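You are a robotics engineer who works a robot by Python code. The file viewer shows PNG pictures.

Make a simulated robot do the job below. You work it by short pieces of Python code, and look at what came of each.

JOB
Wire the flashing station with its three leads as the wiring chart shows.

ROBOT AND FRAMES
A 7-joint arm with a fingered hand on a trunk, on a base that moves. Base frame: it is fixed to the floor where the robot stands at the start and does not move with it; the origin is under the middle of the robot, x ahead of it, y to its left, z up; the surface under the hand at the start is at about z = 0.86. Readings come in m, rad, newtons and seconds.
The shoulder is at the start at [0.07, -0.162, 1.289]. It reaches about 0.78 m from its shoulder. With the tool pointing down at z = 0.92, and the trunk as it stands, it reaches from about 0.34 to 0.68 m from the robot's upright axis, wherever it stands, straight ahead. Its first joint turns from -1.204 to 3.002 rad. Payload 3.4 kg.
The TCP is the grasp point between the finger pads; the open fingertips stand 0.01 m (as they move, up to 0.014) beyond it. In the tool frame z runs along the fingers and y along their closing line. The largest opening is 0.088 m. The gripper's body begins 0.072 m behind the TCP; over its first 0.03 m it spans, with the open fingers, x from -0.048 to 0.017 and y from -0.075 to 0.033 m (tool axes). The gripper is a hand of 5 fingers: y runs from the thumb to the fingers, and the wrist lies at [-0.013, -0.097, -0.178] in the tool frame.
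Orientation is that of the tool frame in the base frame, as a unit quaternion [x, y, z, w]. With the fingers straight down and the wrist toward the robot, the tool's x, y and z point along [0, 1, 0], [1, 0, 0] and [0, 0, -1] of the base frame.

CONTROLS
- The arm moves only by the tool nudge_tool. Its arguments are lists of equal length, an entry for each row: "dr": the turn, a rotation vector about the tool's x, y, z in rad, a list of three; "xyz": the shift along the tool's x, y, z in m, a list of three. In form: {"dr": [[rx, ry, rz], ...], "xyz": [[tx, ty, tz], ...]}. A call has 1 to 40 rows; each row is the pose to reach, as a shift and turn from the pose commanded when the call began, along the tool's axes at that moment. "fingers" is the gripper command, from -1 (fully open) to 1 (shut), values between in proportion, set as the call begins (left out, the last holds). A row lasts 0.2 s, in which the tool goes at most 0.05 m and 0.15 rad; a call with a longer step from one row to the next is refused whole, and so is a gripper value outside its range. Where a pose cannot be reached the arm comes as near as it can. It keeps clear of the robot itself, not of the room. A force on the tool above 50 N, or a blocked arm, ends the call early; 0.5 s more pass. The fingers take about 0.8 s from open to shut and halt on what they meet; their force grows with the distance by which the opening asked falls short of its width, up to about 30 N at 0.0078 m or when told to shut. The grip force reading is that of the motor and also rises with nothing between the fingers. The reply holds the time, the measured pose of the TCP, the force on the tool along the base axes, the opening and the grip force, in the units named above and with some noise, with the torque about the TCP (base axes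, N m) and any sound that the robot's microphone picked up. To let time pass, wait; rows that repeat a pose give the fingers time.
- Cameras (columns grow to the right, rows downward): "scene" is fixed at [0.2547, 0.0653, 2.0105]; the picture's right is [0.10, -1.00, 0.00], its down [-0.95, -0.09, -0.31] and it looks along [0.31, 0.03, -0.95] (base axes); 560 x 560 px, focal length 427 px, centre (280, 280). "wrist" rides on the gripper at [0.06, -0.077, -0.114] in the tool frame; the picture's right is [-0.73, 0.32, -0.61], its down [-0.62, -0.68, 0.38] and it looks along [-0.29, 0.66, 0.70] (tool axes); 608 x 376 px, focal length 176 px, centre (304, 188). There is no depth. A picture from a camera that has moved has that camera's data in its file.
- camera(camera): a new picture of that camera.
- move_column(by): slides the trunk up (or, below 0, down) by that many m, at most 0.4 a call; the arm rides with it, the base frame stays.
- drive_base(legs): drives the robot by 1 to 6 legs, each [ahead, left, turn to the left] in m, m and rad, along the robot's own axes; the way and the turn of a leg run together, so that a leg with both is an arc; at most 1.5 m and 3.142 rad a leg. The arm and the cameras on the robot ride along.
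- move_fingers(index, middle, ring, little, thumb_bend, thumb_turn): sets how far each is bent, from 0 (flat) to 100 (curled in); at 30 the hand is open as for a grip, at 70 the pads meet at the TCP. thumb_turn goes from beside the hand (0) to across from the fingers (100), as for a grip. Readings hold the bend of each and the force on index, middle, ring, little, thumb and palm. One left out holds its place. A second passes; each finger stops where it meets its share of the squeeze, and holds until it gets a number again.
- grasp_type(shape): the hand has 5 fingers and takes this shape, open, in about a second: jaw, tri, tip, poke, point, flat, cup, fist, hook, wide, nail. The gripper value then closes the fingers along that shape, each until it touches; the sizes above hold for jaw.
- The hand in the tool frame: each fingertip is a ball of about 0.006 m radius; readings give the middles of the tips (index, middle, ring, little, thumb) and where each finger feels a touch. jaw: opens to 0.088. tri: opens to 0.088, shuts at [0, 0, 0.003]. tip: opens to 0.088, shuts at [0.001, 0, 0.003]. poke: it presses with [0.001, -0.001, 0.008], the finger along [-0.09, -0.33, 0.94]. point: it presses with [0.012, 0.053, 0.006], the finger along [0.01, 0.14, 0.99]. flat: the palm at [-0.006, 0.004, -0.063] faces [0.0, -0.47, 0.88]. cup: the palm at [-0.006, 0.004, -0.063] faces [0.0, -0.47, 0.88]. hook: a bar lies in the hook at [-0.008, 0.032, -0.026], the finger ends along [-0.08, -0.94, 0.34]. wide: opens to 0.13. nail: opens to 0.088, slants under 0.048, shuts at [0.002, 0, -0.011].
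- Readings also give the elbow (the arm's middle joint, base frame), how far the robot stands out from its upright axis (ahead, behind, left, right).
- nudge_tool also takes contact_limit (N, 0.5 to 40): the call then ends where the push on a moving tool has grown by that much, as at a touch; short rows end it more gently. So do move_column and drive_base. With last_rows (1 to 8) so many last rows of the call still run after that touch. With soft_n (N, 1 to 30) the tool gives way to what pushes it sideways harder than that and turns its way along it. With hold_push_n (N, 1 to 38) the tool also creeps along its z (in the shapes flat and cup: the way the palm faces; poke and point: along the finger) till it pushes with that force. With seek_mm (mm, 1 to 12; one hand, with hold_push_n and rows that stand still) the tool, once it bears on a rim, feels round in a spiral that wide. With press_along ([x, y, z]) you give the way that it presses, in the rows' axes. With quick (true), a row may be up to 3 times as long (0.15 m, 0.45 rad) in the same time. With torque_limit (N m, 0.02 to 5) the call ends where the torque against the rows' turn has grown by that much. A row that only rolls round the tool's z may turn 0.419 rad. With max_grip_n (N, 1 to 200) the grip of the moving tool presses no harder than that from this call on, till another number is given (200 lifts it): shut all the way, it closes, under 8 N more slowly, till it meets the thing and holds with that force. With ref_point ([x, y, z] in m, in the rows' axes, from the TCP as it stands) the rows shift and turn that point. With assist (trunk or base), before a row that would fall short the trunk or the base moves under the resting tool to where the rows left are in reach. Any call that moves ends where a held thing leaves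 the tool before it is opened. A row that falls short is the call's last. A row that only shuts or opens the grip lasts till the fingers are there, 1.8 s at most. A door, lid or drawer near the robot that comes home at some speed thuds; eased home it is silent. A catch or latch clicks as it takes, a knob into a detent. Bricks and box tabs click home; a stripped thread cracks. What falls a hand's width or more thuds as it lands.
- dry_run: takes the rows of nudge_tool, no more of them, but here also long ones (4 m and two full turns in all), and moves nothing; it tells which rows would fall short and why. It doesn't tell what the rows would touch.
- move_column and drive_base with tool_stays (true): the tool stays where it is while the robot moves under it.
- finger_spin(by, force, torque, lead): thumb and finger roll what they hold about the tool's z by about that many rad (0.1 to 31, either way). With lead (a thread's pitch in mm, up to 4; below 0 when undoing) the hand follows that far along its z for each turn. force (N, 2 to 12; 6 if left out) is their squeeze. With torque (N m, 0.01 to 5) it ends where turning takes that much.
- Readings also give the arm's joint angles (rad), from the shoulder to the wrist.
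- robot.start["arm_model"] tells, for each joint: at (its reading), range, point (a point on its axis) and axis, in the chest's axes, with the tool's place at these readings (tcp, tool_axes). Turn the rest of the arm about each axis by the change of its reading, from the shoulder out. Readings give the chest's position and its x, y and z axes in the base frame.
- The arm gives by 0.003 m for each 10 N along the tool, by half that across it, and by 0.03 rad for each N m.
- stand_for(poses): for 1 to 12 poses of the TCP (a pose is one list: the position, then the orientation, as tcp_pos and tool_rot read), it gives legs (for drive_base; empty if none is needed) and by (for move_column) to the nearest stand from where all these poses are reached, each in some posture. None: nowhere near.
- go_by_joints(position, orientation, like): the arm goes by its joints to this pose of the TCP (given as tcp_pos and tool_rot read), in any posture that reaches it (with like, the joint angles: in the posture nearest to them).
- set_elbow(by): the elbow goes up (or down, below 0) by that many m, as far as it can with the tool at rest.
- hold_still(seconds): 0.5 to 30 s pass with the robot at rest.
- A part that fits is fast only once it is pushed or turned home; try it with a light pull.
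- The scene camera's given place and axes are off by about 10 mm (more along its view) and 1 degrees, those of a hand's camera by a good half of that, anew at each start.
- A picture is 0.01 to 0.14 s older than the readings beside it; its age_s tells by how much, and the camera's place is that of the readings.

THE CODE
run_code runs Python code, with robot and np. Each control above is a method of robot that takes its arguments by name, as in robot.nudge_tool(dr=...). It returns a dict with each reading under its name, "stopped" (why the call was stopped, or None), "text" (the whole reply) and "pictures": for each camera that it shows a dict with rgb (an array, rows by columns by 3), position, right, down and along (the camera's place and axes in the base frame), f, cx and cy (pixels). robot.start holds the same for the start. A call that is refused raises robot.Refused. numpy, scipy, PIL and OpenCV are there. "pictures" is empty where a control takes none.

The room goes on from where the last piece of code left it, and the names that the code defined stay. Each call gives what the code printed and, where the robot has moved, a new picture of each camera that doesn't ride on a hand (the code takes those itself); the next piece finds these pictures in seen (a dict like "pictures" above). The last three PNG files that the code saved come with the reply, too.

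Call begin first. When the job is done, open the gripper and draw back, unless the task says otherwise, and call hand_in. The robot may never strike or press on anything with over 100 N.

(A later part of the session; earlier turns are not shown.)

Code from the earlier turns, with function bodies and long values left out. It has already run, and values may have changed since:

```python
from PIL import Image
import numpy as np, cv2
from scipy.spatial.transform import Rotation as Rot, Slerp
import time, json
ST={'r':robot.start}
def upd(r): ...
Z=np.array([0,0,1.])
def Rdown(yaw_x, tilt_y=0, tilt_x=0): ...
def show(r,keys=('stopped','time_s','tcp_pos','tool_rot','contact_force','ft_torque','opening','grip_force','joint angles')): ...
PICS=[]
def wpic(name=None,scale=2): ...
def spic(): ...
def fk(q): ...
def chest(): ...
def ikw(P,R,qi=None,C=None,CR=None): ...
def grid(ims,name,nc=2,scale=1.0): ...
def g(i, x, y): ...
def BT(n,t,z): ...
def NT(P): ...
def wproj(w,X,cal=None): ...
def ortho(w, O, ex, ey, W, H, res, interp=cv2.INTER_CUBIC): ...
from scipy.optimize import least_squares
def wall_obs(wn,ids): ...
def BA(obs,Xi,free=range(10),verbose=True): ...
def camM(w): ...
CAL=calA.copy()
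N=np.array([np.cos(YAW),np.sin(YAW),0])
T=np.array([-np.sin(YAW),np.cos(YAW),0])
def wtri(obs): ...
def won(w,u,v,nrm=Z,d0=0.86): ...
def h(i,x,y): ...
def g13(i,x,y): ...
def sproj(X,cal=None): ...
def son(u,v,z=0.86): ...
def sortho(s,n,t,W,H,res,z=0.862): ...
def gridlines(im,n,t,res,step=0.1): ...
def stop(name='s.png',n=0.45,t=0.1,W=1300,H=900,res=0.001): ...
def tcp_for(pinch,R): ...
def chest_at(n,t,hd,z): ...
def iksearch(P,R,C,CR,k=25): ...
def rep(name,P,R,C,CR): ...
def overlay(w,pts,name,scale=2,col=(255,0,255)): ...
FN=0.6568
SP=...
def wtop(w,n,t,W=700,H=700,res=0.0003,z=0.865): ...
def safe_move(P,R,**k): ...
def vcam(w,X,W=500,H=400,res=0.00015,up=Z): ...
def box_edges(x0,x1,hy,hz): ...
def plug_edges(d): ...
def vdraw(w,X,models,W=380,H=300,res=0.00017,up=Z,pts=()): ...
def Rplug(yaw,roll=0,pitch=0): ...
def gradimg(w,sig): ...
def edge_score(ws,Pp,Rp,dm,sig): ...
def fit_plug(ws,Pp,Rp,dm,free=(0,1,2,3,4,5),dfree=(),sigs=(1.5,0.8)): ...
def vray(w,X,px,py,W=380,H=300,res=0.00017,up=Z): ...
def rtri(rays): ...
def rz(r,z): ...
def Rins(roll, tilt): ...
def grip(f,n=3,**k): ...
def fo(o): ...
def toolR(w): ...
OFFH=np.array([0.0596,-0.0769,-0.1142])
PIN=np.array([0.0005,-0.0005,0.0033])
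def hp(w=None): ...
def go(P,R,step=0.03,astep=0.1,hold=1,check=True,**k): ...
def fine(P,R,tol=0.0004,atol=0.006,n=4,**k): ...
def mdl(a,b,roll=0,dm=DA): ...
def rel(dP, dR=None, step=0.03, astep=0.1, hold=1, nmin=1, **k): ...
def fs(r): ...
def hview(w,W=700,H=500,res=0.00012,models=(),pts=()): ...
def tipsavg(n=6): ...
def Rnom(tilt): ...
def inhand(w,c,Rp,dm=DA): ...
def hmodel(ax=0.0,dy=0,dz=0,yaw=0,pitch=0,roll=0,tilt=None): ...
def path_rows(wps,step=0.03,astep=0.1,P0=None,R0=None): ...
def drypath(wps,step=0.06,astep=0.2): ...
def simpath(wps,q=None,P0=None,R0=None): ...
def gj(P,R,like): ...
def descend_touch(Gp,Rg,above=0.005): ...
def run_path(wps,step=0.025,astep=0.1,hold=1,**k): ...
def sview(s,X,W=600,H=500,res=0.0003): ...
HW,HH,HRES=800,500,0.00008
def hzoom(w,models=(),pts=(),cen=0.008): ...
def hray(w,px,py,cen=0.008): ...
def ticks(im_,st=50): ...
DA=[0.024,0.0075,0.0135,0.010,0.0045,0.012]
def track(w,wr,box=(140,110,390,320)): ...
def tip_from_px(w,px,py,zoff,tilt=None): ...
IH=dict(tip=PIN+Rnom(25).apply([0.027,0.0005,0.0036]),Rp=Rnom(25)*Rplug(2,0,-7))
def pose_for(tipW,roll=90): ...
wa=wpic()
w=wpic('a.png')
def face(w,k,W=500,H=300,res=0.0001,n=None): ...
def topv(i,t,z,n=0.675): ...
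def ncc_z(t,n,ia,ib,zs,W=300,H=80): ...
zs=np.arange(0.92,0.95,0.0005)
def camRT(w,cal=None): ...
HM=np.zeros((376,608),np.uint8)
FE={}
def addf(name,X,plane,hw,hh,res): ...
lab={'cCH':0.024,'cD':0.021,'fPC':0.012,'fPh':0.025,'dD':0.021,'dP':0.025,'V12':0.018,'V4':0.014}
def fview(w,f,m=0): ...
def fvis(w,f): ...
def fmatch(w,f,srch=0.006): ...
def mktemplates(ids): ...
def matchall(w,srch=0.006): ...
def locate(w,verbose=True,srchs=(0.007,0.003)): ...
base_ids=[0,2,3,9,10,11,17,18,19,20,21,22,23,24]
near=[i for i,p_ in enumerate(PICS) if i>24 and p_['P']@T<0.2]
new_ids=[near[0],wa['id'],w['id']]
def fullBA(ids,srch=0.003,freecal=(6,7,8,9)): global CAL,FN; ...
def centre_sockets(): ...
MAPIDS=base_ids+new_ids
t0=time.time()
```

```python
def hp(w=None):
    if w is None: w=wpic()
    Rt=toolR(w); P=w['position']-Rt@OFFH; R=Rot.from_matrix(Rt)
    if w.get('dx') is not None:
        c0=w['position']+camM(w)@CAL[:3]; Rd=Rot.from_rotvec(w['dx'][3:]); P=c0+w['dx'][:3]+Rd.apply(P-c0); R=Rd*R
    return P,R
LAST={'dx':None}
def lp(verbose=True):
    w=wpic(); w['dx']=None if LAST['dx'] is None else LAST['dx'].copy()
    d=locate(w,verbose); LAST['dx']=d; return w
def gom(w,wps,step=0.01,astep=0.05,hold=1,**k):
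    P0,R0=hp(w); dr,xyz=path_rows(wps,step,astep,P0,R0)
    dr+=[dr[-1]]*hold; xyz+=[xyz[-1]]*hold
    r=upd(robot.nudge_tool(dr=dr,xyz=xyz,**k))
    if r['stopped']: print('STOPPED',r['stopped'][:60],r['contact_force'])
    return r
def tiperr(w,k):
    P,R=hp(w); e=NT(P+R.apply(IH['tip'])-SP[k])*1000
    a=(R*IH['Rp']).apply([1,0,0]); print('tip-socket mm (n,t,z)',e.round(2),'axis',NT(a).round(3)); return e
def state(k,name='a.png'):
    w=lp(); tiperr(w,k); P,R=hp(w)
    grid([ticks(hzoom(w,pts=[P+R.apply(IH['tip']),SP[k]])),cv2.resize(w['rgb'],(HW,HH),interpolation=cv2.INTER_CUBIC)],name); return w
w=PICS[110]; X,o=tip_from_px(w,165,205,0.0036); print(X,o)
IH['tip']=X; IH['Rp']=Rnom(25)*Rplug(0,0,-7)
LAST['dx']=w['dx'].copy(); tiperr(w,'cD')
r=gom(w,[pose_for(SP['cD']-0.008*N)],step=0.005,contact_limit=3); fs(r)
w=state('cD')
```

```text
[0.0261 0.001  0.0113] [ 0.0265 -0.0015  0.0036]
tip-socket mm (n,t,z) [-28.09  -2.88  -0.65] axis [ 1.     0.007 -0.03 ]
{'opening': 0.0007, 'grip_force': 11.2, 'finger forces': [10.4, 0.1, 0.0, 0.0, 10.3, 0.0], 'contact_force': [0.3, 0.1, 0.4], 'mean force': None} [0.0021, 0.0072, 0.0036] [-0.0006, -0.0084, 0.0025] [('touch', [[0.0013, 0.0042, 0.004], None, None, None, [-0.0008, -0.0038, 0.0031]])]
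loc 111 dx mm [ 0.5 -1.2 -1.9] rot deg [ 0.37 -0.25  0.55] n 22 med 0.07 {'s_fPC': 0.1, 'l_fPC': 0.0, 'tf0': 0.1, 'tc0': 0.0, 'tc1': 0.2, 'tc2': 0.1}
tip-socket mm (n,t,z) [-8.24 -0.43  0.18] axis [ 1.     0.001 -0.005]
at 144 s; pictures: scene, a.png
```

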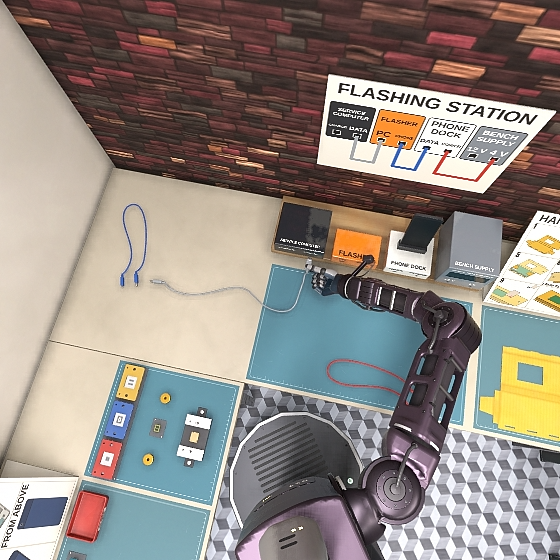

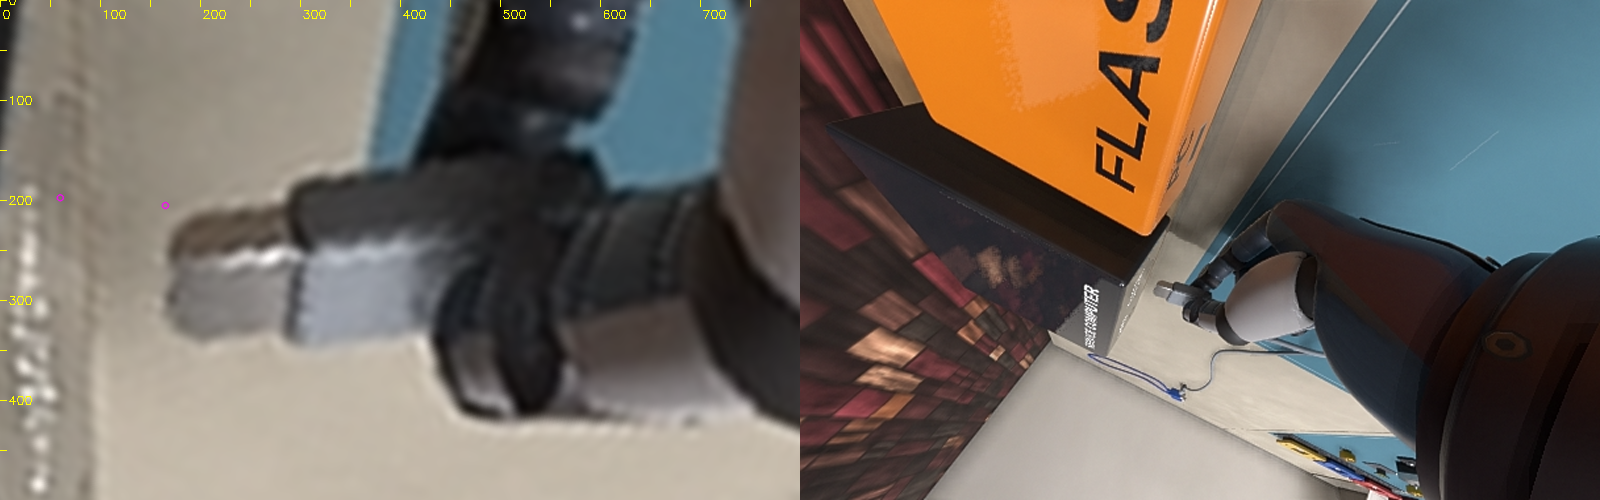

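```python
TR={}
def settrack(w,tip,ang):
    # tip pixel and image angle (deg, + = tip lower) in hzoom
    TR.update(img=cv2.GaussianBlur(np.log(hzoom(w).astype(np.float32)+30),(0,0),3),tip=np.array(tip,float),ang=ang)
def dotrack(w):
    b=cv2.GaussianBlur(np.log(hzoom(w).astype(np.float32)+30),(0,0),3); best=(-1,)
    def strip(img,tip,ang,x0,x1,hh):
        a=np.radians(ang); ex=np.array([np.cos(a),-np.sin(a)]); ey=np.array([np.sin(a),np.cos(a)])
        xs=np.arange(x0,x1,2.0); ys=np.arange(-hh,hh,2.0); G=tip+xs[None,:,None]*ex+ys[:,None,None]*ey
        return cv2.remap(img,G[...,0].astype(np.float32),G[...,1].astype(np.float32),cv2.INTER_LINEAR,borderMode=cv2.BORDER_REPLICATE),ex,ey
    tp=strip(TR['img'],TR['tip'],TR['ang'],TR.get('x0',-16),240,100)[0]
    for da in np.arange(-24,24.1,1.5):
        s,ex,ey=strip(b,TR['tip'],TR['ang']+da,TR.get('x0',-16)-80,240+80,100+120)
        m=cv2.matchTemplate(s,tp,cv2.TM_CCOEFF_NORMED); yy,xx=np.unravel_index(m.argmax(),m.shape)
        if m.max()>best[0]: best=(float(m.max()),TR['tip']+ex*(2*xx-80)+ey*(2*yy-120),TR['ang']+da)
    return best
settrack(w,(170,277),9)
for i in (110,109,100): print(dotrack(PICS[i]))
for i in range(10):
    r=upd(robot.hold_still(seconds=0.5)); w=wpic(); print(r['time_s'],dotrack(w),r['fingertips'][0][0],r['fingertips'][4][0])
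Image.fromarray(ticks(hzoom(w))).save('a.png')
```

```text
(0.7986794710159302, array([158.5228, 190.2805]), np.float64(-3.0))
(0.7920270562171936, array([151.7691, 177.2622]), np.float64(-4.5))
(0.8021664619445801, array([153.7338, 210.5514]), np.float64(-1.5))
144.9 (0.9142675399780273, array([187.043 , 343.1025]), np.float64(19.5)) 0.0036 -0.0005
145.4 (0.9278391599655151, array([178.4478, 326.6451]), np.float64(16.5)) 0.0036 -0.0005
146.0 (0.9614972472190857, array([145.6118, 255.4311]), np.float64(6.0)) 0.0038 0.0003
146.7 (0.7922254204750061, array([126.0709, 166.3192]), np.float64(-7.5)) 0.0038 0.002
147.6 (0.7543914914131165, array([124.6215, 154.3917]), np.float64(-9.0)) 0.0038 0.0045
148.1 (0.7463395595550537, array([126.284, 156.68 ]), np.float64(-9.0)) 0.0038 0.0045
148.6 (0.7756575345993042, array([128.3149, 164.5974]), np.float64(-7.5)) 0.0038 0.0038
149.1 (0.7793128490447998, array([130.0367, 166.8413]), np.float64(-7.5)) 0.0038 0.0038
149.6 (0.7791789770126343, array([130.0367, 166.8413]), np.float64(-7.5)) 0.0038 0.0038
150.1 (0.7796608805656433, array([130.0367, 166.8413]), np.float64(-7.5)) 0.0038 0.0038
at 150 s; pictures: scene, a.png
```

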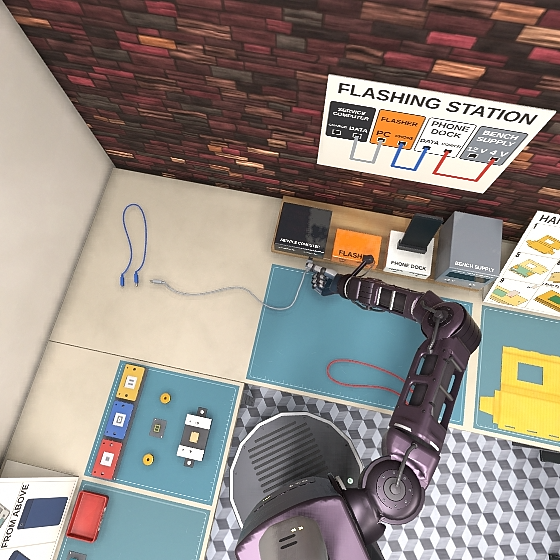

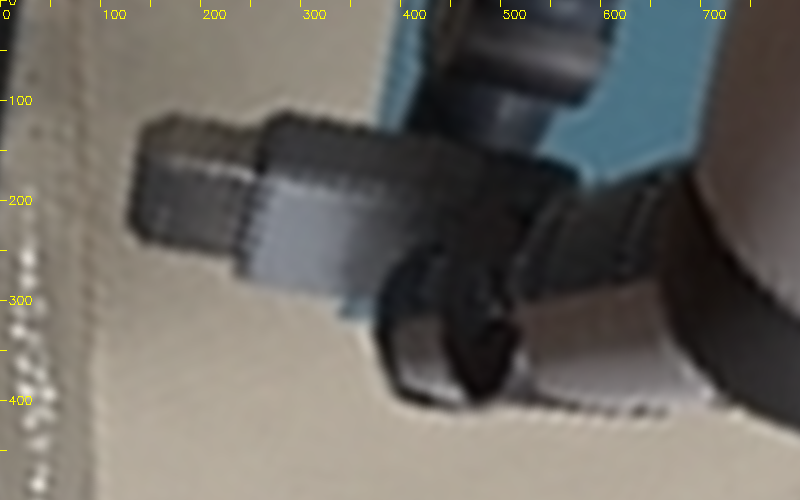

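```python
def savg(n=4):
    s=dict(spic()); s['rgb']=np.mean([s['rgb']]+[spic()['rgb'] for _ in range(n-1)],0).astype(np.uint8); return s
s=savg(); w=lp(); P,R=hp(w)
Xp=P+R.apply(PIN)
im_=sview(s,Xp,500,500,0.0002)
ims=[ticks(im_)]
for pt in (-7,-15):
    pass
X,o=tip_from_px(w,133,178,0.005); print(X,o, NT(Xp))
grid([ticks(im_),cv2.resize(hzoom(w,[inhand(w,*hmodel(0.0063,dz=0.0005,yaw=0,pitch=-12))]),(800,500))[:,100:700]],'a.png')
```

```text
loc 122 dx mm [-0.6 -2.5 -2.4] rot deg [ 0.4  -0.27  0.49] n 22 med 0.07 {'s_fPC': 0.0, 'l_fPC': 0.0, 'tf0': 0.1, 'tc0': 0.2, 'tc1': 0.2, 'tc2': 0.1}
[0.0289 0.0026 0.011 ] [ 0.029  -0.0031  0.005 ] [0.6208 0.1094 0.9067]
at 150 s; pictures: a.png
```

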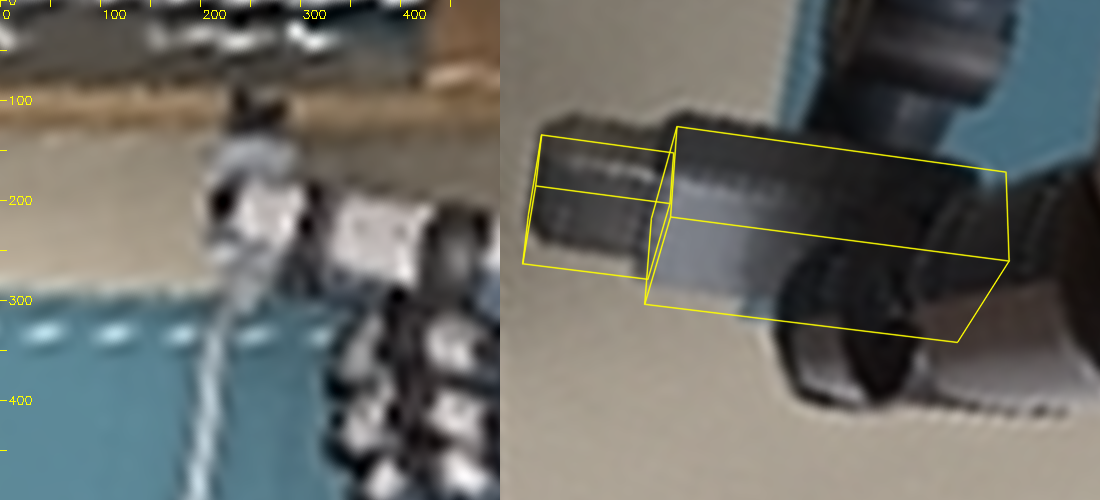

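```python
settrack(w,(133,178),-8)
IH['zoff']=0.0065; IH['pitch']=-13
def update_ih(w,verbose=True):
    sc,tp,ang=dotrack(w); X,o=tip_from_px(w,*tp,IH['zoff']); IH['tip']=X; IH['ang']=ang; IH['sc']=sc
    if verbose: print('track',round(sc,2),tp.round(0),ang,'tip',(o*1000).round(1))
    return sc
IH['Rp']=Rnom(25)*Rplug(0,0,IH['pitch']); update_ih(w)
r=gom(w,[pose_for(SP['cD']-0.005*N)],step=0.005,astep=0.04,hold=2,contact_limit=3); fs(r)
w=lp(); update_ih(w); tiperr(w,'cD'); P,R=hp(w)
Image.fromarray(ticks(hzoom(w,pts=[P+R.apply(IH['tip']),SP['cD']]))).save('a.png')
```

```text
track 1.0 [133. 178.] -8.0 tip [28.8 -2.1  6.5]
{'opening': 0.001, 'grip_force': 11.2, 'finger forces': [10.9, 0.1, 0.0, 0.0, 10.8, 0.0], 'contact_force': [0.5, -0.6, -1.1], 'mean force': [-0.44, -0.1, 0.02]} [0.0019, 0.007, 0.0043] [0.0043, -0.0075, 0.0036] [('touch', [[0.0015, 0.0037, 0.0043], None, None, None, [0.0015, -0.0041, 0.0033]])]
loc 123 dx mm [ 0.3 -2.  -1.8] rot deg [ 0.48 -0.19  0.32] n 19 med 0.1 {'tf0': 0.1, 'tc0': 0.1, 'tc1': 0.1, 'tc2': 0.2}
track 0.94 [159. 180.] -8.0 tip [26.7 -2.   6.5]
tip-socket mm (n,t,z) [-7.2   0.06  0.86] axis [1.    0.008 0.   ]
at 152 s; pictures: scene, a.png
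```

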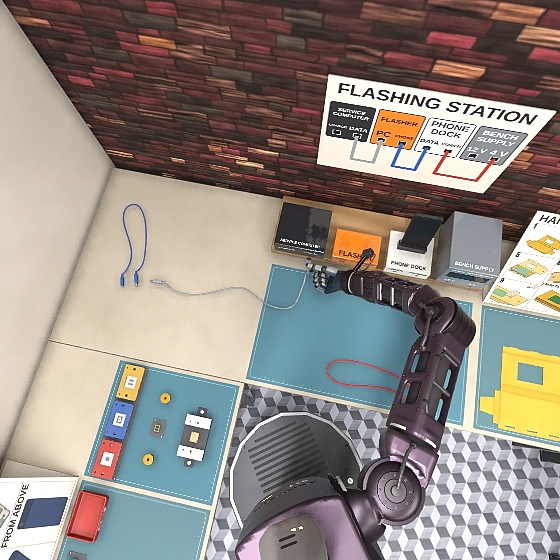

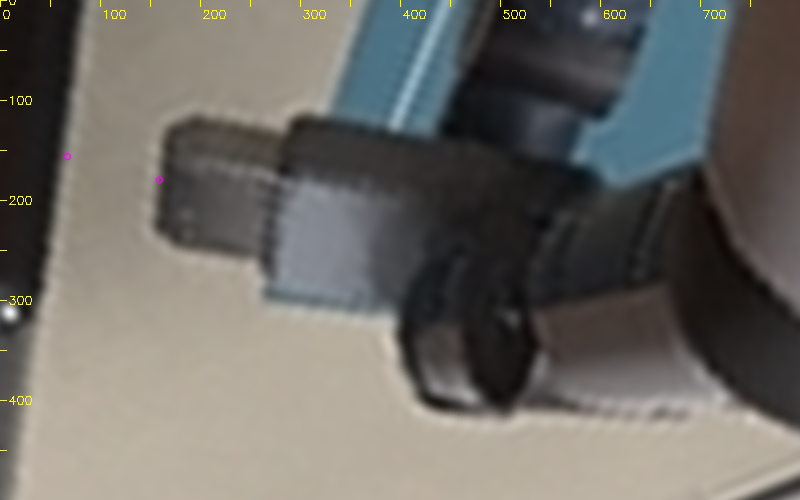

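```python
def poke(w,k,dt=0,dz=0,depth=0.005,pre=-0.003,lim=3,step=0.002):
    P,R=hp(w); off=dt*T+dz*Z
    f=lambda n:(SP[k]+off+n*N-R.apply(IH['tip']),R)
    r=gom(w,[f(pre),f(depth)],step=step,hold=1,contact_limit=lim)
    w=lp(False); update_ih(w); e=tiperr(w,k); print('force',NT(r['contact_force']),'grip',r['grip_force'],[l for l in r['text'].split('\n') if 'sound' in l])
    return w,e,r
def snap(w,k,name='a.png'):
    P,R=hp(w); Image.fromarray(ticks(hzoom(w,pts=[P+R.apply(IH['tip']),SP[k]]))).save(name)
w,e,r=poke(w,'cD'); snap(w,'cD')
```

```text
STOPPED stopped in row 8: the force on the tool changed by as much a [0.1, -0.2, -1.0]
track 0.49 [176. 245.] 1.0 tip [24.9  3.8  6.5]
tip-socket mm (n,t,z) [-0.03 -0.34  4.7 ] axis [ 1.     0.008 -0.001]
force [ 0.1235 -0.1864 -1.    ] grip 16.3 []
at 154 s; pictures: scene, a.png
```

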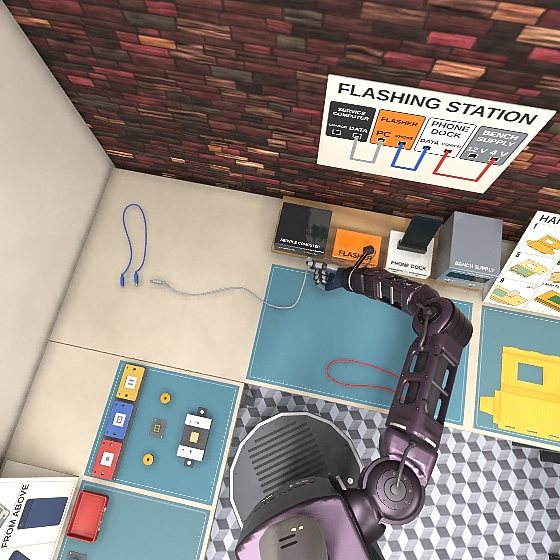

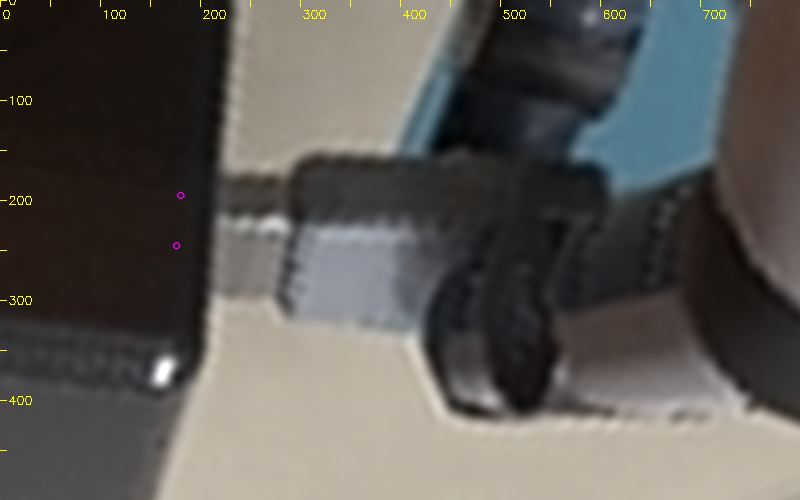

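```python
r=rel(-0.06*N,step=0.01)
r=rel(0.04*Z-0.02*N)
Rd_=Rdown(70,11)
wps=[(BT(0.52,0.13,0.95),Rot.from_euler('z',40,degrees=True)*Rins(60,15)),(BT(0.52,0.15,0.93),Rd_),(BT(0.52,0.15,0.89),Rd_)]
print(drypath(wps)); r=run_path(wps); fs(r)
r=rel(-0.025*Z,step=0.002,hold=0,contact_limit=2); fs(r)
w=wpic(); print(NT(hp(w)[0]))
Image.fromarray(ticks(hzoom(w))).save('a.png')
```

```text
(13, 'would fall short: row 2, 3, 4, 5, 6, 7, 8, 9, 10, 11, 12, 13 (row 2: joint 3, 5 at its end (1 is at the shoulder); short by 0.003 m and 0.087 rad; another posture of the arm reaches the last pose; with assist the robot looks for a place from which the rows are in reach)')
Traceback (most recent call last):
  File "code51", line 6, in <module>
    print(drypath(wps)); r=run_path(wps); fs(r)
                           ~~~~~~~~^^^^^
  File "code38", line 4, in run_path
    r=go(*wp,step=step,astep=astep,hold=hold if wp is wps[-1] else 0,**k)
  File "code27", line 11, in go
    if not t.startswith('every'): raise RuntimeError(t[:400])
                                  ^^^^^^^^^^^^^^^^^^^^^^^^^^^
RuntimeError: would fall short: row 4, 5, 6, 7, 8, 9 (row 4: joint 3, 5 at its end (1 is at the shoulder); short by 0.004 m and 0.105 rad; another posture of the arm reaches the last pose; with assist the robot looks for a place from which the rows are in reach)
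fingertips at the last pose, as now bent (base frame): [[0.535, 0.065, 0.943], [0.538, 0.021, 0.974], [0.526, 0.013, 0.976], [0.518, 0.005, 0.978], [0.
at 156 s; pictures: scene
```

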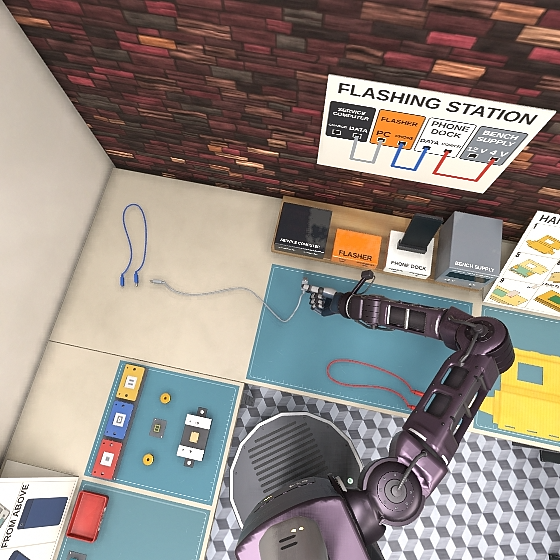

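```python
def jpath(q1,n=10):
    q=np.array(ST['r']['joint angles']); C,CR=chest(); lo=9; hi=-9; out=[]
    for a in np.linspace(0,1,n+1):
        p_,R_,pts,_=fk(q+(q1-q)*a); P=CR@p_+C; R=CR@R_
        keyp=[P+R@np.array(v) for v in ([0,0,0.01],[-0.048,0.035,-0.03],[0.075,-0.077,-0.114],[0.03,0,0.012],[0,-0.04,-0.03])]
        lo=min(lo,min(k[2] for k in keyp)); hi=max(hi,max(k@N for k in keyp)); out.append(NT(P).round(2).tolist())
    print('lowest',round(lo,3),'max n',round(hi,3),out[::2])
print(ST['r']['joint angles'],NT(hp()[0]))
Pm,Rm=BT(0.52,0.13,0.96),Rot.from_euler('z',40,degrees=True)*Rins(55,15)
q1,e,_=ikw(Pm,Rm,[1.3,1.0,-1.85,1.8,-1.75,0.6,-0.4]); print(q1,e); jpath(q1)
```

```text
[1.44, 1.196, -2.211, 1.759, -2.358, -0.086, 0.508] [0.5489 0.1067 0.9482]
[ 1.4675  1.0699 -1.8754  1.7324 -1.5417  0.8517 -0.8339] 4.044984709810298e-06
lowest 0.911 max n 0.614 [[0.55, 0.11, 0.95], [0.57, 0.11, 0.95], [0.57, 0.12, 0.95], [0.57, 0.12, 0.95], [0.55, 0.13, 0.95], [0.52, 0.13, 0.96]]
at 156 s; pictures: none, as the robot has not moved
```

```python
r=gj(Pm,Rm,q1)
wps=[(BT(0.52,0.15,0.93),Rd_),(BT(0.52,0.15,0.89),Rd_)]
print(drypath(wps)); r=run_path(wps); fs(r)
r=rel(-0.025*Z,step=0.002,hold=0,contact_limit=2); fs(r)
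w=wpic(); print(NT(hp(w)[0]))
Image.fromarray(ticks(hzoom(w))).save('a.png')
```

```text
plan [ 1.47  1.07 -1.88  1.73 -1.54  0.85 -0.83] 0.0
Traceback (most recent call last):
  File "code53", line 2, in <module>
    r=gj(Pm,Rm,q1)
  File "code33", line 4, in gj
    r=upd(robot.go_by_joints(position=list(map(float,P)),orientation=list(map(float,R.as_quat())),like=list(map(float,q)))); show(r,('stopped','tcp_pos','contact_force','joint angles')); return r
          ~~~~~~~~~~~~~~~~~~^^^^^^^^^^^^^^^^^^^^^^^^^^^^^^^^^^^^^^^^^^^^^^^^^^^^^^^^^^^^^^^^^^^^^^^^^^^^^^^^^^^^^^^^^^^^^^
Refused: it found no way there; nothing moved
at 156 s; pictures: scene
```

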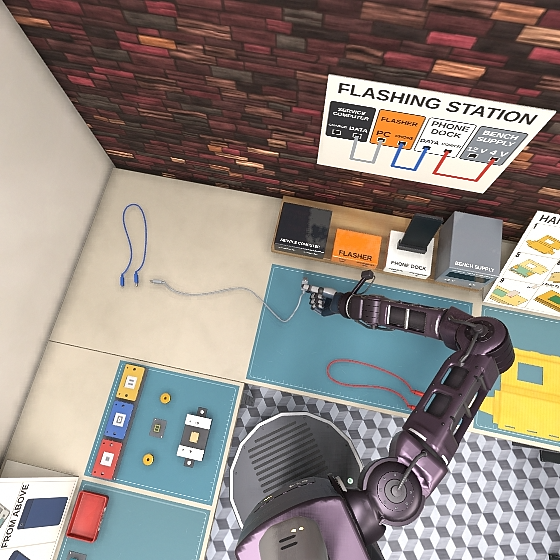

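```python
def jrows(q1,n=20):
    q=np.array(ST['r']['joint angles']); p0,R0,_,_=fk(q); dr=[];xyz=[]
    for a in np.linspace(0,1,n+1)[1:]:
        p_,R_,_,_=fk(q+(q1-q)*a); dr.append(list(map(float,Rot.from_matrix(R0.T@R_).as_rotvec()))); xyz.append(list(map(float,R0.T@(p_-p0))))
    return dr,xyz
dr,xyz=jrows(q1,16); t=robot.dry_run(dr=dr,xyz=xyz)['text']; print(t[:250])
if t.startswith('every'):
    r=upd(robot.nudge_tool(dr=dr,xyz=xyz)); show(r)
    wps=[(BT(0.52,0.15,0.93),Rd_),(BT(0.52,0.15,0.89),Rd_)]
    print(drypath(wps)); r=run_path(wps); fs(r)
    r=rel(-0.025*Z,step=0.002,hold=0,contact_limit=2); fs(r)
    w=wpic(); print(NT(hp(w)[0]))
    Image.fromarray(ticks(hzoom(w))).save('a.png')
```

```text
every row is in reach
fingertips at the last pose, as now bent (base frame): [[0.535, 0.064, 0.951], [0.537, 0.022, 0.986], [0.524, 0.014, 0.988], [0.516, 0.007, 0.99], [0.529, 0.071, 0.964]]
{'stopped': None, 'time_s': 159.9, 'tcp_pos': [0.5335, 0.0641, 0.9588], 'tool_rot': [0.86, 0.192, -0.02, -0.472], 'contact_force': [0.5, -0.8, 0.2], 'ft_torque': [-0.02, -0.02, 0.02], 'opening': 0.0016, 'grip_force': 10.9, 'joint angles': [1.728, 0.998, -2.251, 1.728, -1.388, 0.682, -0.871]}
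(7, 'every row is in reach')
[0.5222 0.1498 0.9299] [1.707, 0.646, -2.314, 1.943, -2.388, 1.26, -0.593] 11.1 [-0.4, 0.0, -0.6]
[0.5231 0.1498 0.8904] [1.6, 0.62, -2.32, 1.859, -2.463, 1.216, -0.553] 11.0 [1.3, 0.2, 0.3]
{'opening': 0.002, 'grip_force': 11.0, 'finger forces': [10.9, 0.0, 0.1, 0.0, 10.9, 0.0], 'contact_force': [1.3, 0.2, 0.3], 'mean force': None} [0.001, 0.0059, 0.0024] [0.0009, -0.0087, 0.0021] [('touch', [[0.0011, 0.0037, 0.0028], None, None, None, [0.0013, -0.0051, 0.0037]])]
STOPPED stopped in row 13: the force on the tool changed by as much as was asked; the commanded po [-0.7, 1.2, 0.5]
{'opening': 0.0012, 'grip_force': 14.9, 'finger forces': [14.9, 0.0, 0.0, 0.0, 15.3, 0.0], 'contact_force': [-0.7, 1.2, 0.5], 'mean force': None} [0.001, 0.0059, 0.0024] [0.0014, -0.0084, 0.0028] [('touch', [[0.0008, 0.0035, 0.003], None, None, None, [0.0012, -0.0041, 0.0026]])]
[0.5205 0.15   0.8695]
at 167 s; pictures: scene, a.png
```

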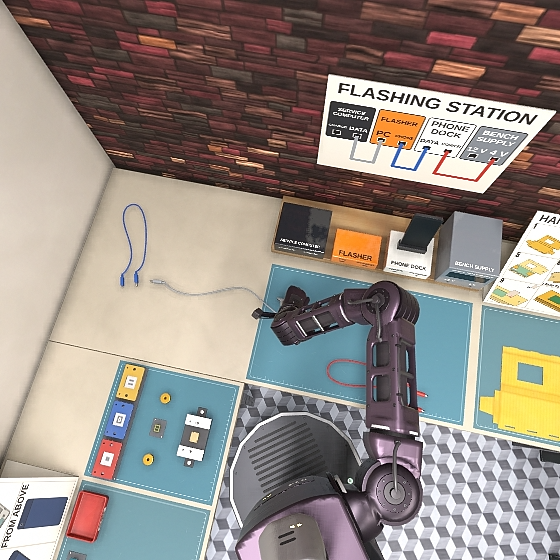

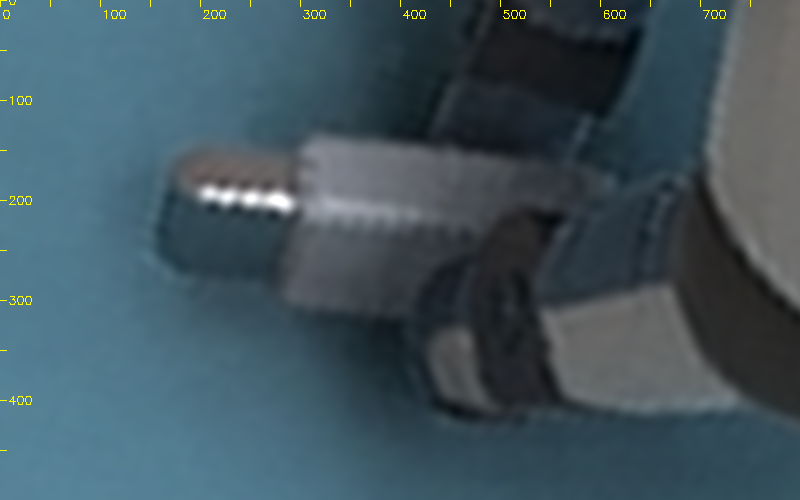

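```python
Pset,Rset=hp(w)
r=grip(fo(0.02),n=3)
r=rel(0.04*Z,step=0.01); w1=wpic()
r=upd(robot.grasp_type(shape='tri')); r=grip(fo(0.022))
r=rel(0.06*N-0.03*T,dR=Rot.from_rotvec(Rset.apply([-0.3,0,0]))); w2=wpic()
Xc=Pset+Rset.apply(PIN)
grid([ticks(vcam(w_,Xc,500,350,0.00015)) for w_ in (w1,w2)],'a.png')
```

```text
at 174 s; pictures: scene, a.png
```

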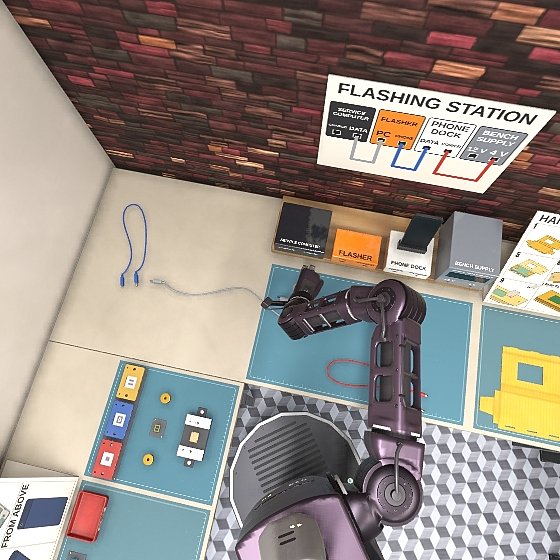

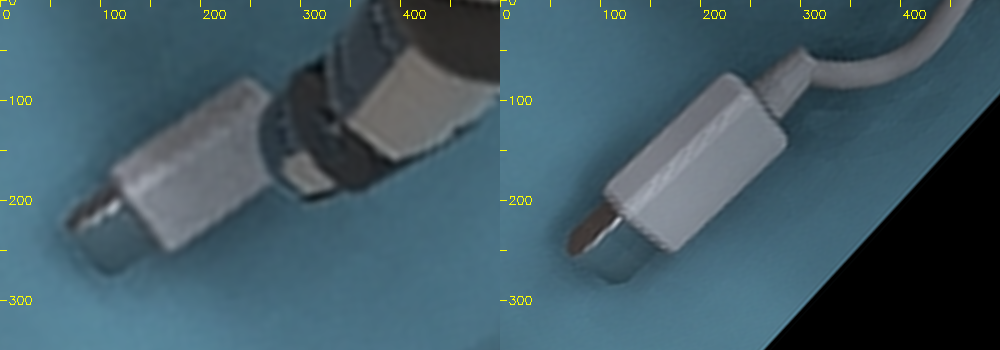

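```python
def vr(w,px,py): return vray(w,Xc,px,py,500,350,0.00015)
a,e=rtri([vr(w1,83,252),vr(w2,85,267)]); print(NT(a),e)
b=rz(vr(w2,308,62),a[2]); print(NT(b),np.linalg.norm(a-b))
for p1,p2 in [((112,172),(103,188)),((172,250),(172,251)),((245,78),(230,72))]:
    X,e=rtri([vr(w1,*p1),vr(w2,*p2)]); print(NT(X),e)
a=rz(vr(w2,85,267),0.8675); b=rz(vr(w2,308,62),0.8675); print(NT(a),NT(b),np.linalg.norm(a-b),np.degrees(np.arctan2(*(a-b)[1::-1])))
grid([vdraw(w_,Xc,[mdl(a,b,ro,DA)],400,300,0.00017) for w_ in (w1,w2) for ro in (0,30,-30)],'a.png',3)
```

```text
[0.5315 0.1766 0.8537] [0.0008 0.0008]
[0.5292 0.1266 0.8537] 0.050098598922486984
[0.5363 0.1664 0.8613] [0.0006 0.0006]
[0.5235 0.1653 0.8523] [0.0007 0.0007]
[0.5338 0.1411 0.8665] [0.0002 0.0002]
[0.5281 0.1778 0.8675] [0.5256 0.1319 0.8675] 0.04600841293767173 79.94219176869542
at 174 s; pictures: a.png
```

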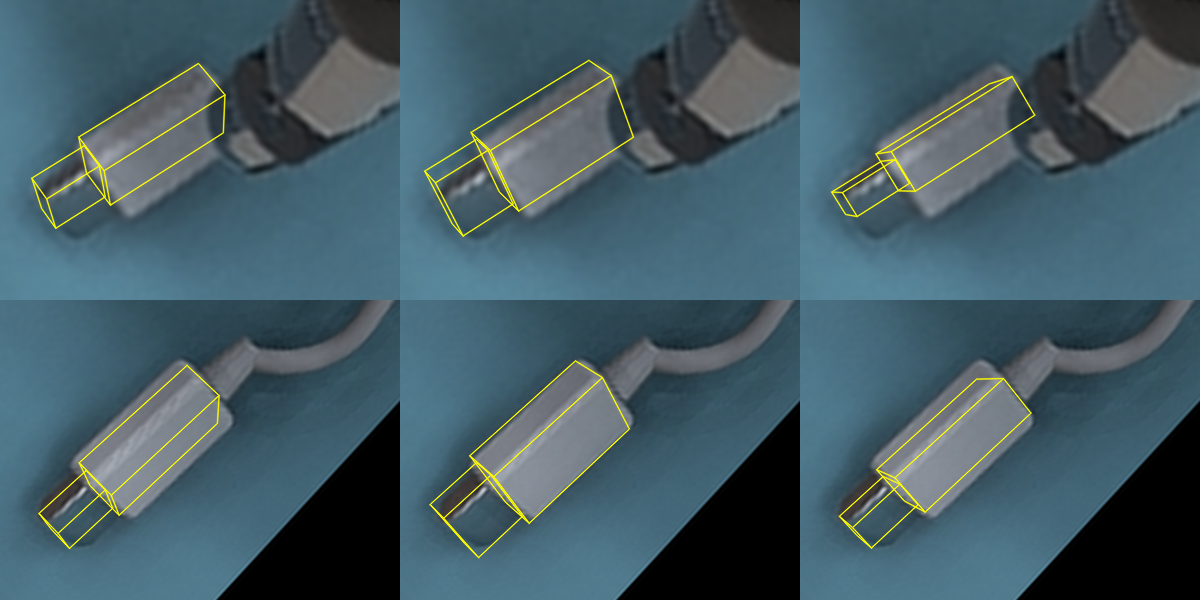

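```python
r=go(BT(0.50,0.10,0.93),Rdown(85,0,-25)); w3=wpic()
for w_ in (w1,w2,w3): print(NT(camRT(w_)[0]-Xc))
ims=[]
for w_ in (w1,w2,w3):
    for ro,z in ((40,0.867),(65,0.866),(90,0.8645)):
        a=rz(vr(w2,85,267),z); b=rz(vr(w2,308,62),z)
        ims.append(vdraw(w_,Xc,[mdl(a,b,ro,DA)],400,270,0.00017))
grid(ims,'a.png',3)
```

```text
Traceback (most recent call last):
  File "code57", line 2, in <module>
    r=go(BT(0.50,0.10,0.93),Rdown(85,0,-25)); w3=wpic()
  File "code27", line 11, in go
    if not t.startswith('every'): raise RuntimeError(t[:400])
                                  ^^^^^^^^^^^^^^^^^^^^^^^^^^^
RuntimeError: would fall short: row 2, 3, 4 (row 2: joint 3, 6 at its end (1 is at the shoulder); short by 0.021 m and 0.087 rad; another posture of the arm reaches the last pose; with assist the robot looks for a place from which the rows are in reach)
fingertips at the last pose, as now bent (base frame): [[0.527, 0.044, 0.936], [0.526, 0.029, 0.936], [0.483, 0.02, 0.971], [0.479, 0.012, 0.976], [0.496, 0.04,
at 174 s; pictures: scene
```

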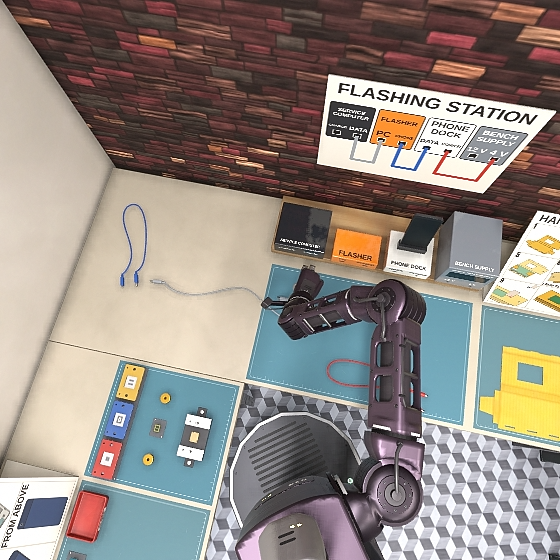

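```python
r=go(BT(0.53,0.13,0.92),Rdown(105,-25,-5)); w3=wpic()
for w_ in (w1,w2,w3): print(NT(camRT(w_)[0]-Xc))
ims=[]
for w_ in (w1,w2,w3):
    for ro,z in ((30,0.8675),(50,0.867),(90,0.8645)):
        a=rz(vr(w2,85,267),z); b=rz(vr(w2,308,62),z)
        ims.append(vdraw(w_,Xc,[mdl(a,b,ro,DA)],400,270,0.00017))
    ims.append(vcam(w_,Xc,400,270,0.00017))
grid(ims,'a.png',4)
```

```text
[-0.0645  0.0518  0.1625]
[-0.0295  0.0324  0.1357]
[-0.1057  0.0387  0.1211]
at 177 s; pictures: scene, a.png
```

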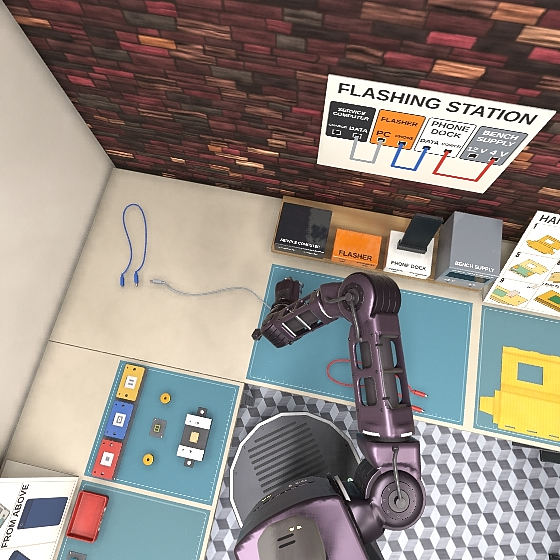

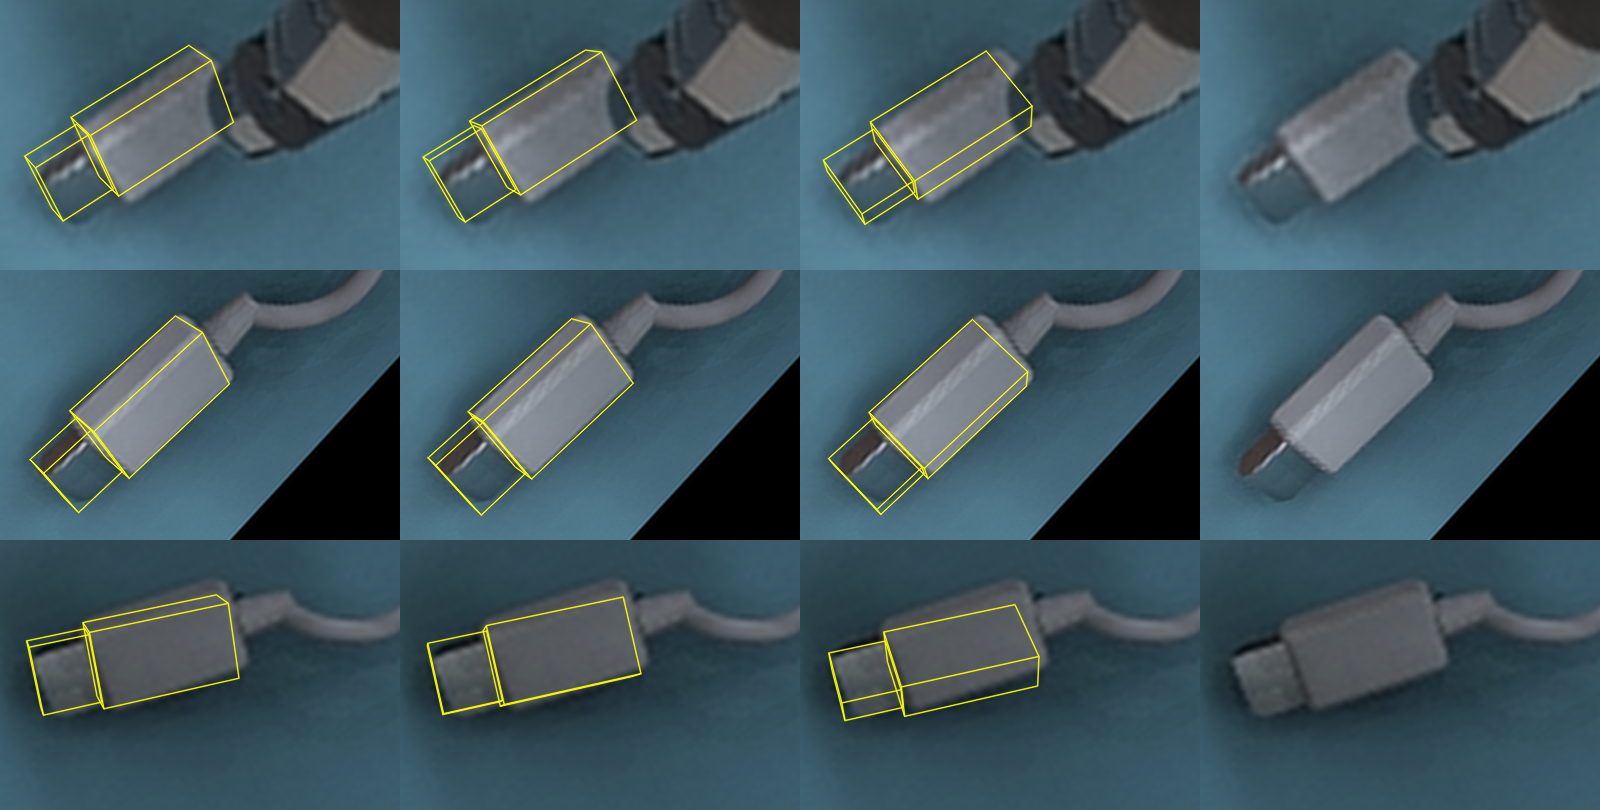

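```python
a,e=rtri([vr(w2,85,267),vray(w3,Xc,38,146,400,270)]); print(NT(a),e)
b,e=rtri([vr(w2,308,62),vray(w3,Xc,292,66,400,270)]); print(NT(b),e,np.linalg.norm(a-b))
d=a-b; yawp=np.degrees(np.arctan2(d[1],d[0])); print(yawp,np.degrees(np.arcsin(d[2]/np.linalg.norm(d))))
PIN=np.array([0.0,-0.0003,0.003])
Gp=a-d/np.linalg.norm(d)*0.0235; Gp[2]=0.869
TILT=12; Rg=Rdown(yawp,TILT)
r=go(tcp_for(Gp+0.02*Z,Rg),Rg); print(r['joint angles'])
w=descend_touch(Gp,Rg); i0=hzoom(w); fs(ST['r'])
Image.fromarray(ticks(i0)).save('a.png')
```

```text
[0.529  0.1776 0.8643] [0.0001 0.0001]
[0.5242 0.1334 0.8728] [0.0005 0.0005] 0.04525323009567928
76.8957613514132 -10.747717894132435
[1.539, 0.679, -2.248, 1.833, -2.557, 1.157, -0.686]
STOPPED stopped in row 8: the force on the tool changed by as much as was asked; the commanded pos [0.1, -0.3, -0.1]
pinch cam [0.5251 0.155  0.8676] tcp [0.528  0.1528 0.867 ] want [0.5265 0.1546 0.869 ]
{'opening': 0.0232, 'grip_force': 0.0, 'finger forces': [0.0, 1.3, 0.0, 0.0, 0.0, 0.1], 'contact_force': [0.1, -0.3, -0.1], 'mean force': None} [0.0071, 0.0169, 0.0038] [-0.0001, -0.018, 0.0024] [('touch', [None, [-0.0098, 0.0148, 0.01], None, None, None])]
at 182 s; pictures: scene, a.png
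```

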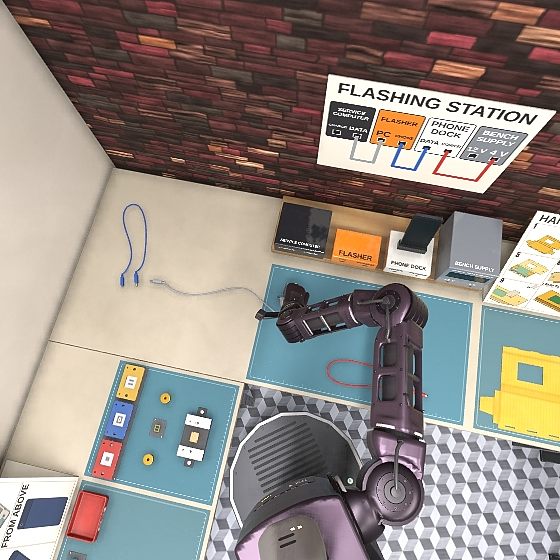

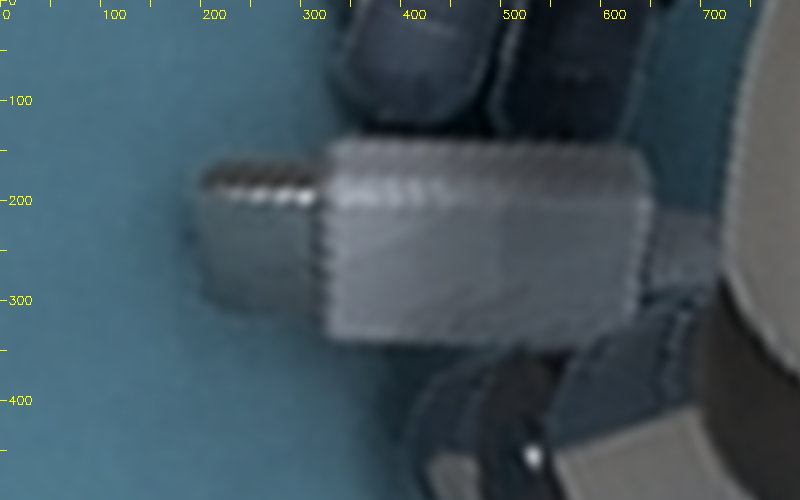

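```python
dirp=np.array([np.cos(np.radians(yawp)),np.sin(np.radians(yawp)),0])
r=rel(0.001*Z-0.002*dirp)
r=grip(1,n=4,max_grip_n=6); fs(r); i1=hzoom(wpic())
r=grip(1,n=4,max_grip_n=20); fs(r); w=wpic(); i2=hzoom(w)
ims=[i1,i2]
for i in range(4):
    r=upd(robot.hold_still(seconds=1.5)); print(r['fingertips'][:2],r['fingertips'][4],r['finger forces']); ims.append(hzoom(wpic()))
grid([ticks(i) for i in ims],'a.png',3,0.6)
```

```text
{'opening': 0.0049, 'grip_force': 5.8, 'finger forces': [2.1, 3.2, 0.0, 0.0, 5.2, 0.0], 'contact_force': [0.8, 0.5, -0.4], 'mean force': [0.07, 0.02, 0.16]} [0.0071, 0.0078, 0.0031] [-0.0003, -0.0099, 0.0016] [('touch', [[0.0067, 0.0039, 0.0019], [-0.0068, 0.0012, 0.002], None, None, [-0.0007, -0.0063, 0.003]])]
{'opening': 0.0037, 'grip_force': 20.2, 'finger forces': [10.1, 9.0, 0.0, 0.0, 18.9, 0.0], 'contact_force': [0.4, 0.0, -0.1], 'mean force': [-0.06, 0.0, 0.16]} [0.008, 0.0068, 0.0031] [0.0003, -0.0092, 0.0023] [('touch', [[0.0095, 0.0044, 0.0019], [-0.0089, 0.0019, 0.0035], None, None, [0.0003, -0.0048, 0.0018]])]
[[0.0064, 0.0067, 0.003], [-0.0087, 0.005, 0.0039]] [-0.0004, -0.0077, 0.0028] [9.4, 9.2, 0.0, 0.0, 18.5, 0.0]
[[0.0077, 0.0059, 0.0037], [-0.0048, 0.0063, 0.0027]] [-0.0004, -0.0088, 0.0018] [8.2, 11.2, 0.1, 0.0, 19.3, 0.0]
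[[0.0047, 0.0074, 0.0031], [-0.0067, 0.0054, 0.0022]] [0.0009, -0.0092, 0.001] [8.9, 9.0, 0.0, 0.1, 17.8, 0.0]
[[0.0047, 0.0074, 0.0031], [-0.0067, 0.0054, 0.0022]] [0.0009, -0.0092, 0.001] [8.5, 9.8, 0.1, 0.0, 18.0, 0.0]
at 192 s; pictures: scene, a.png
```

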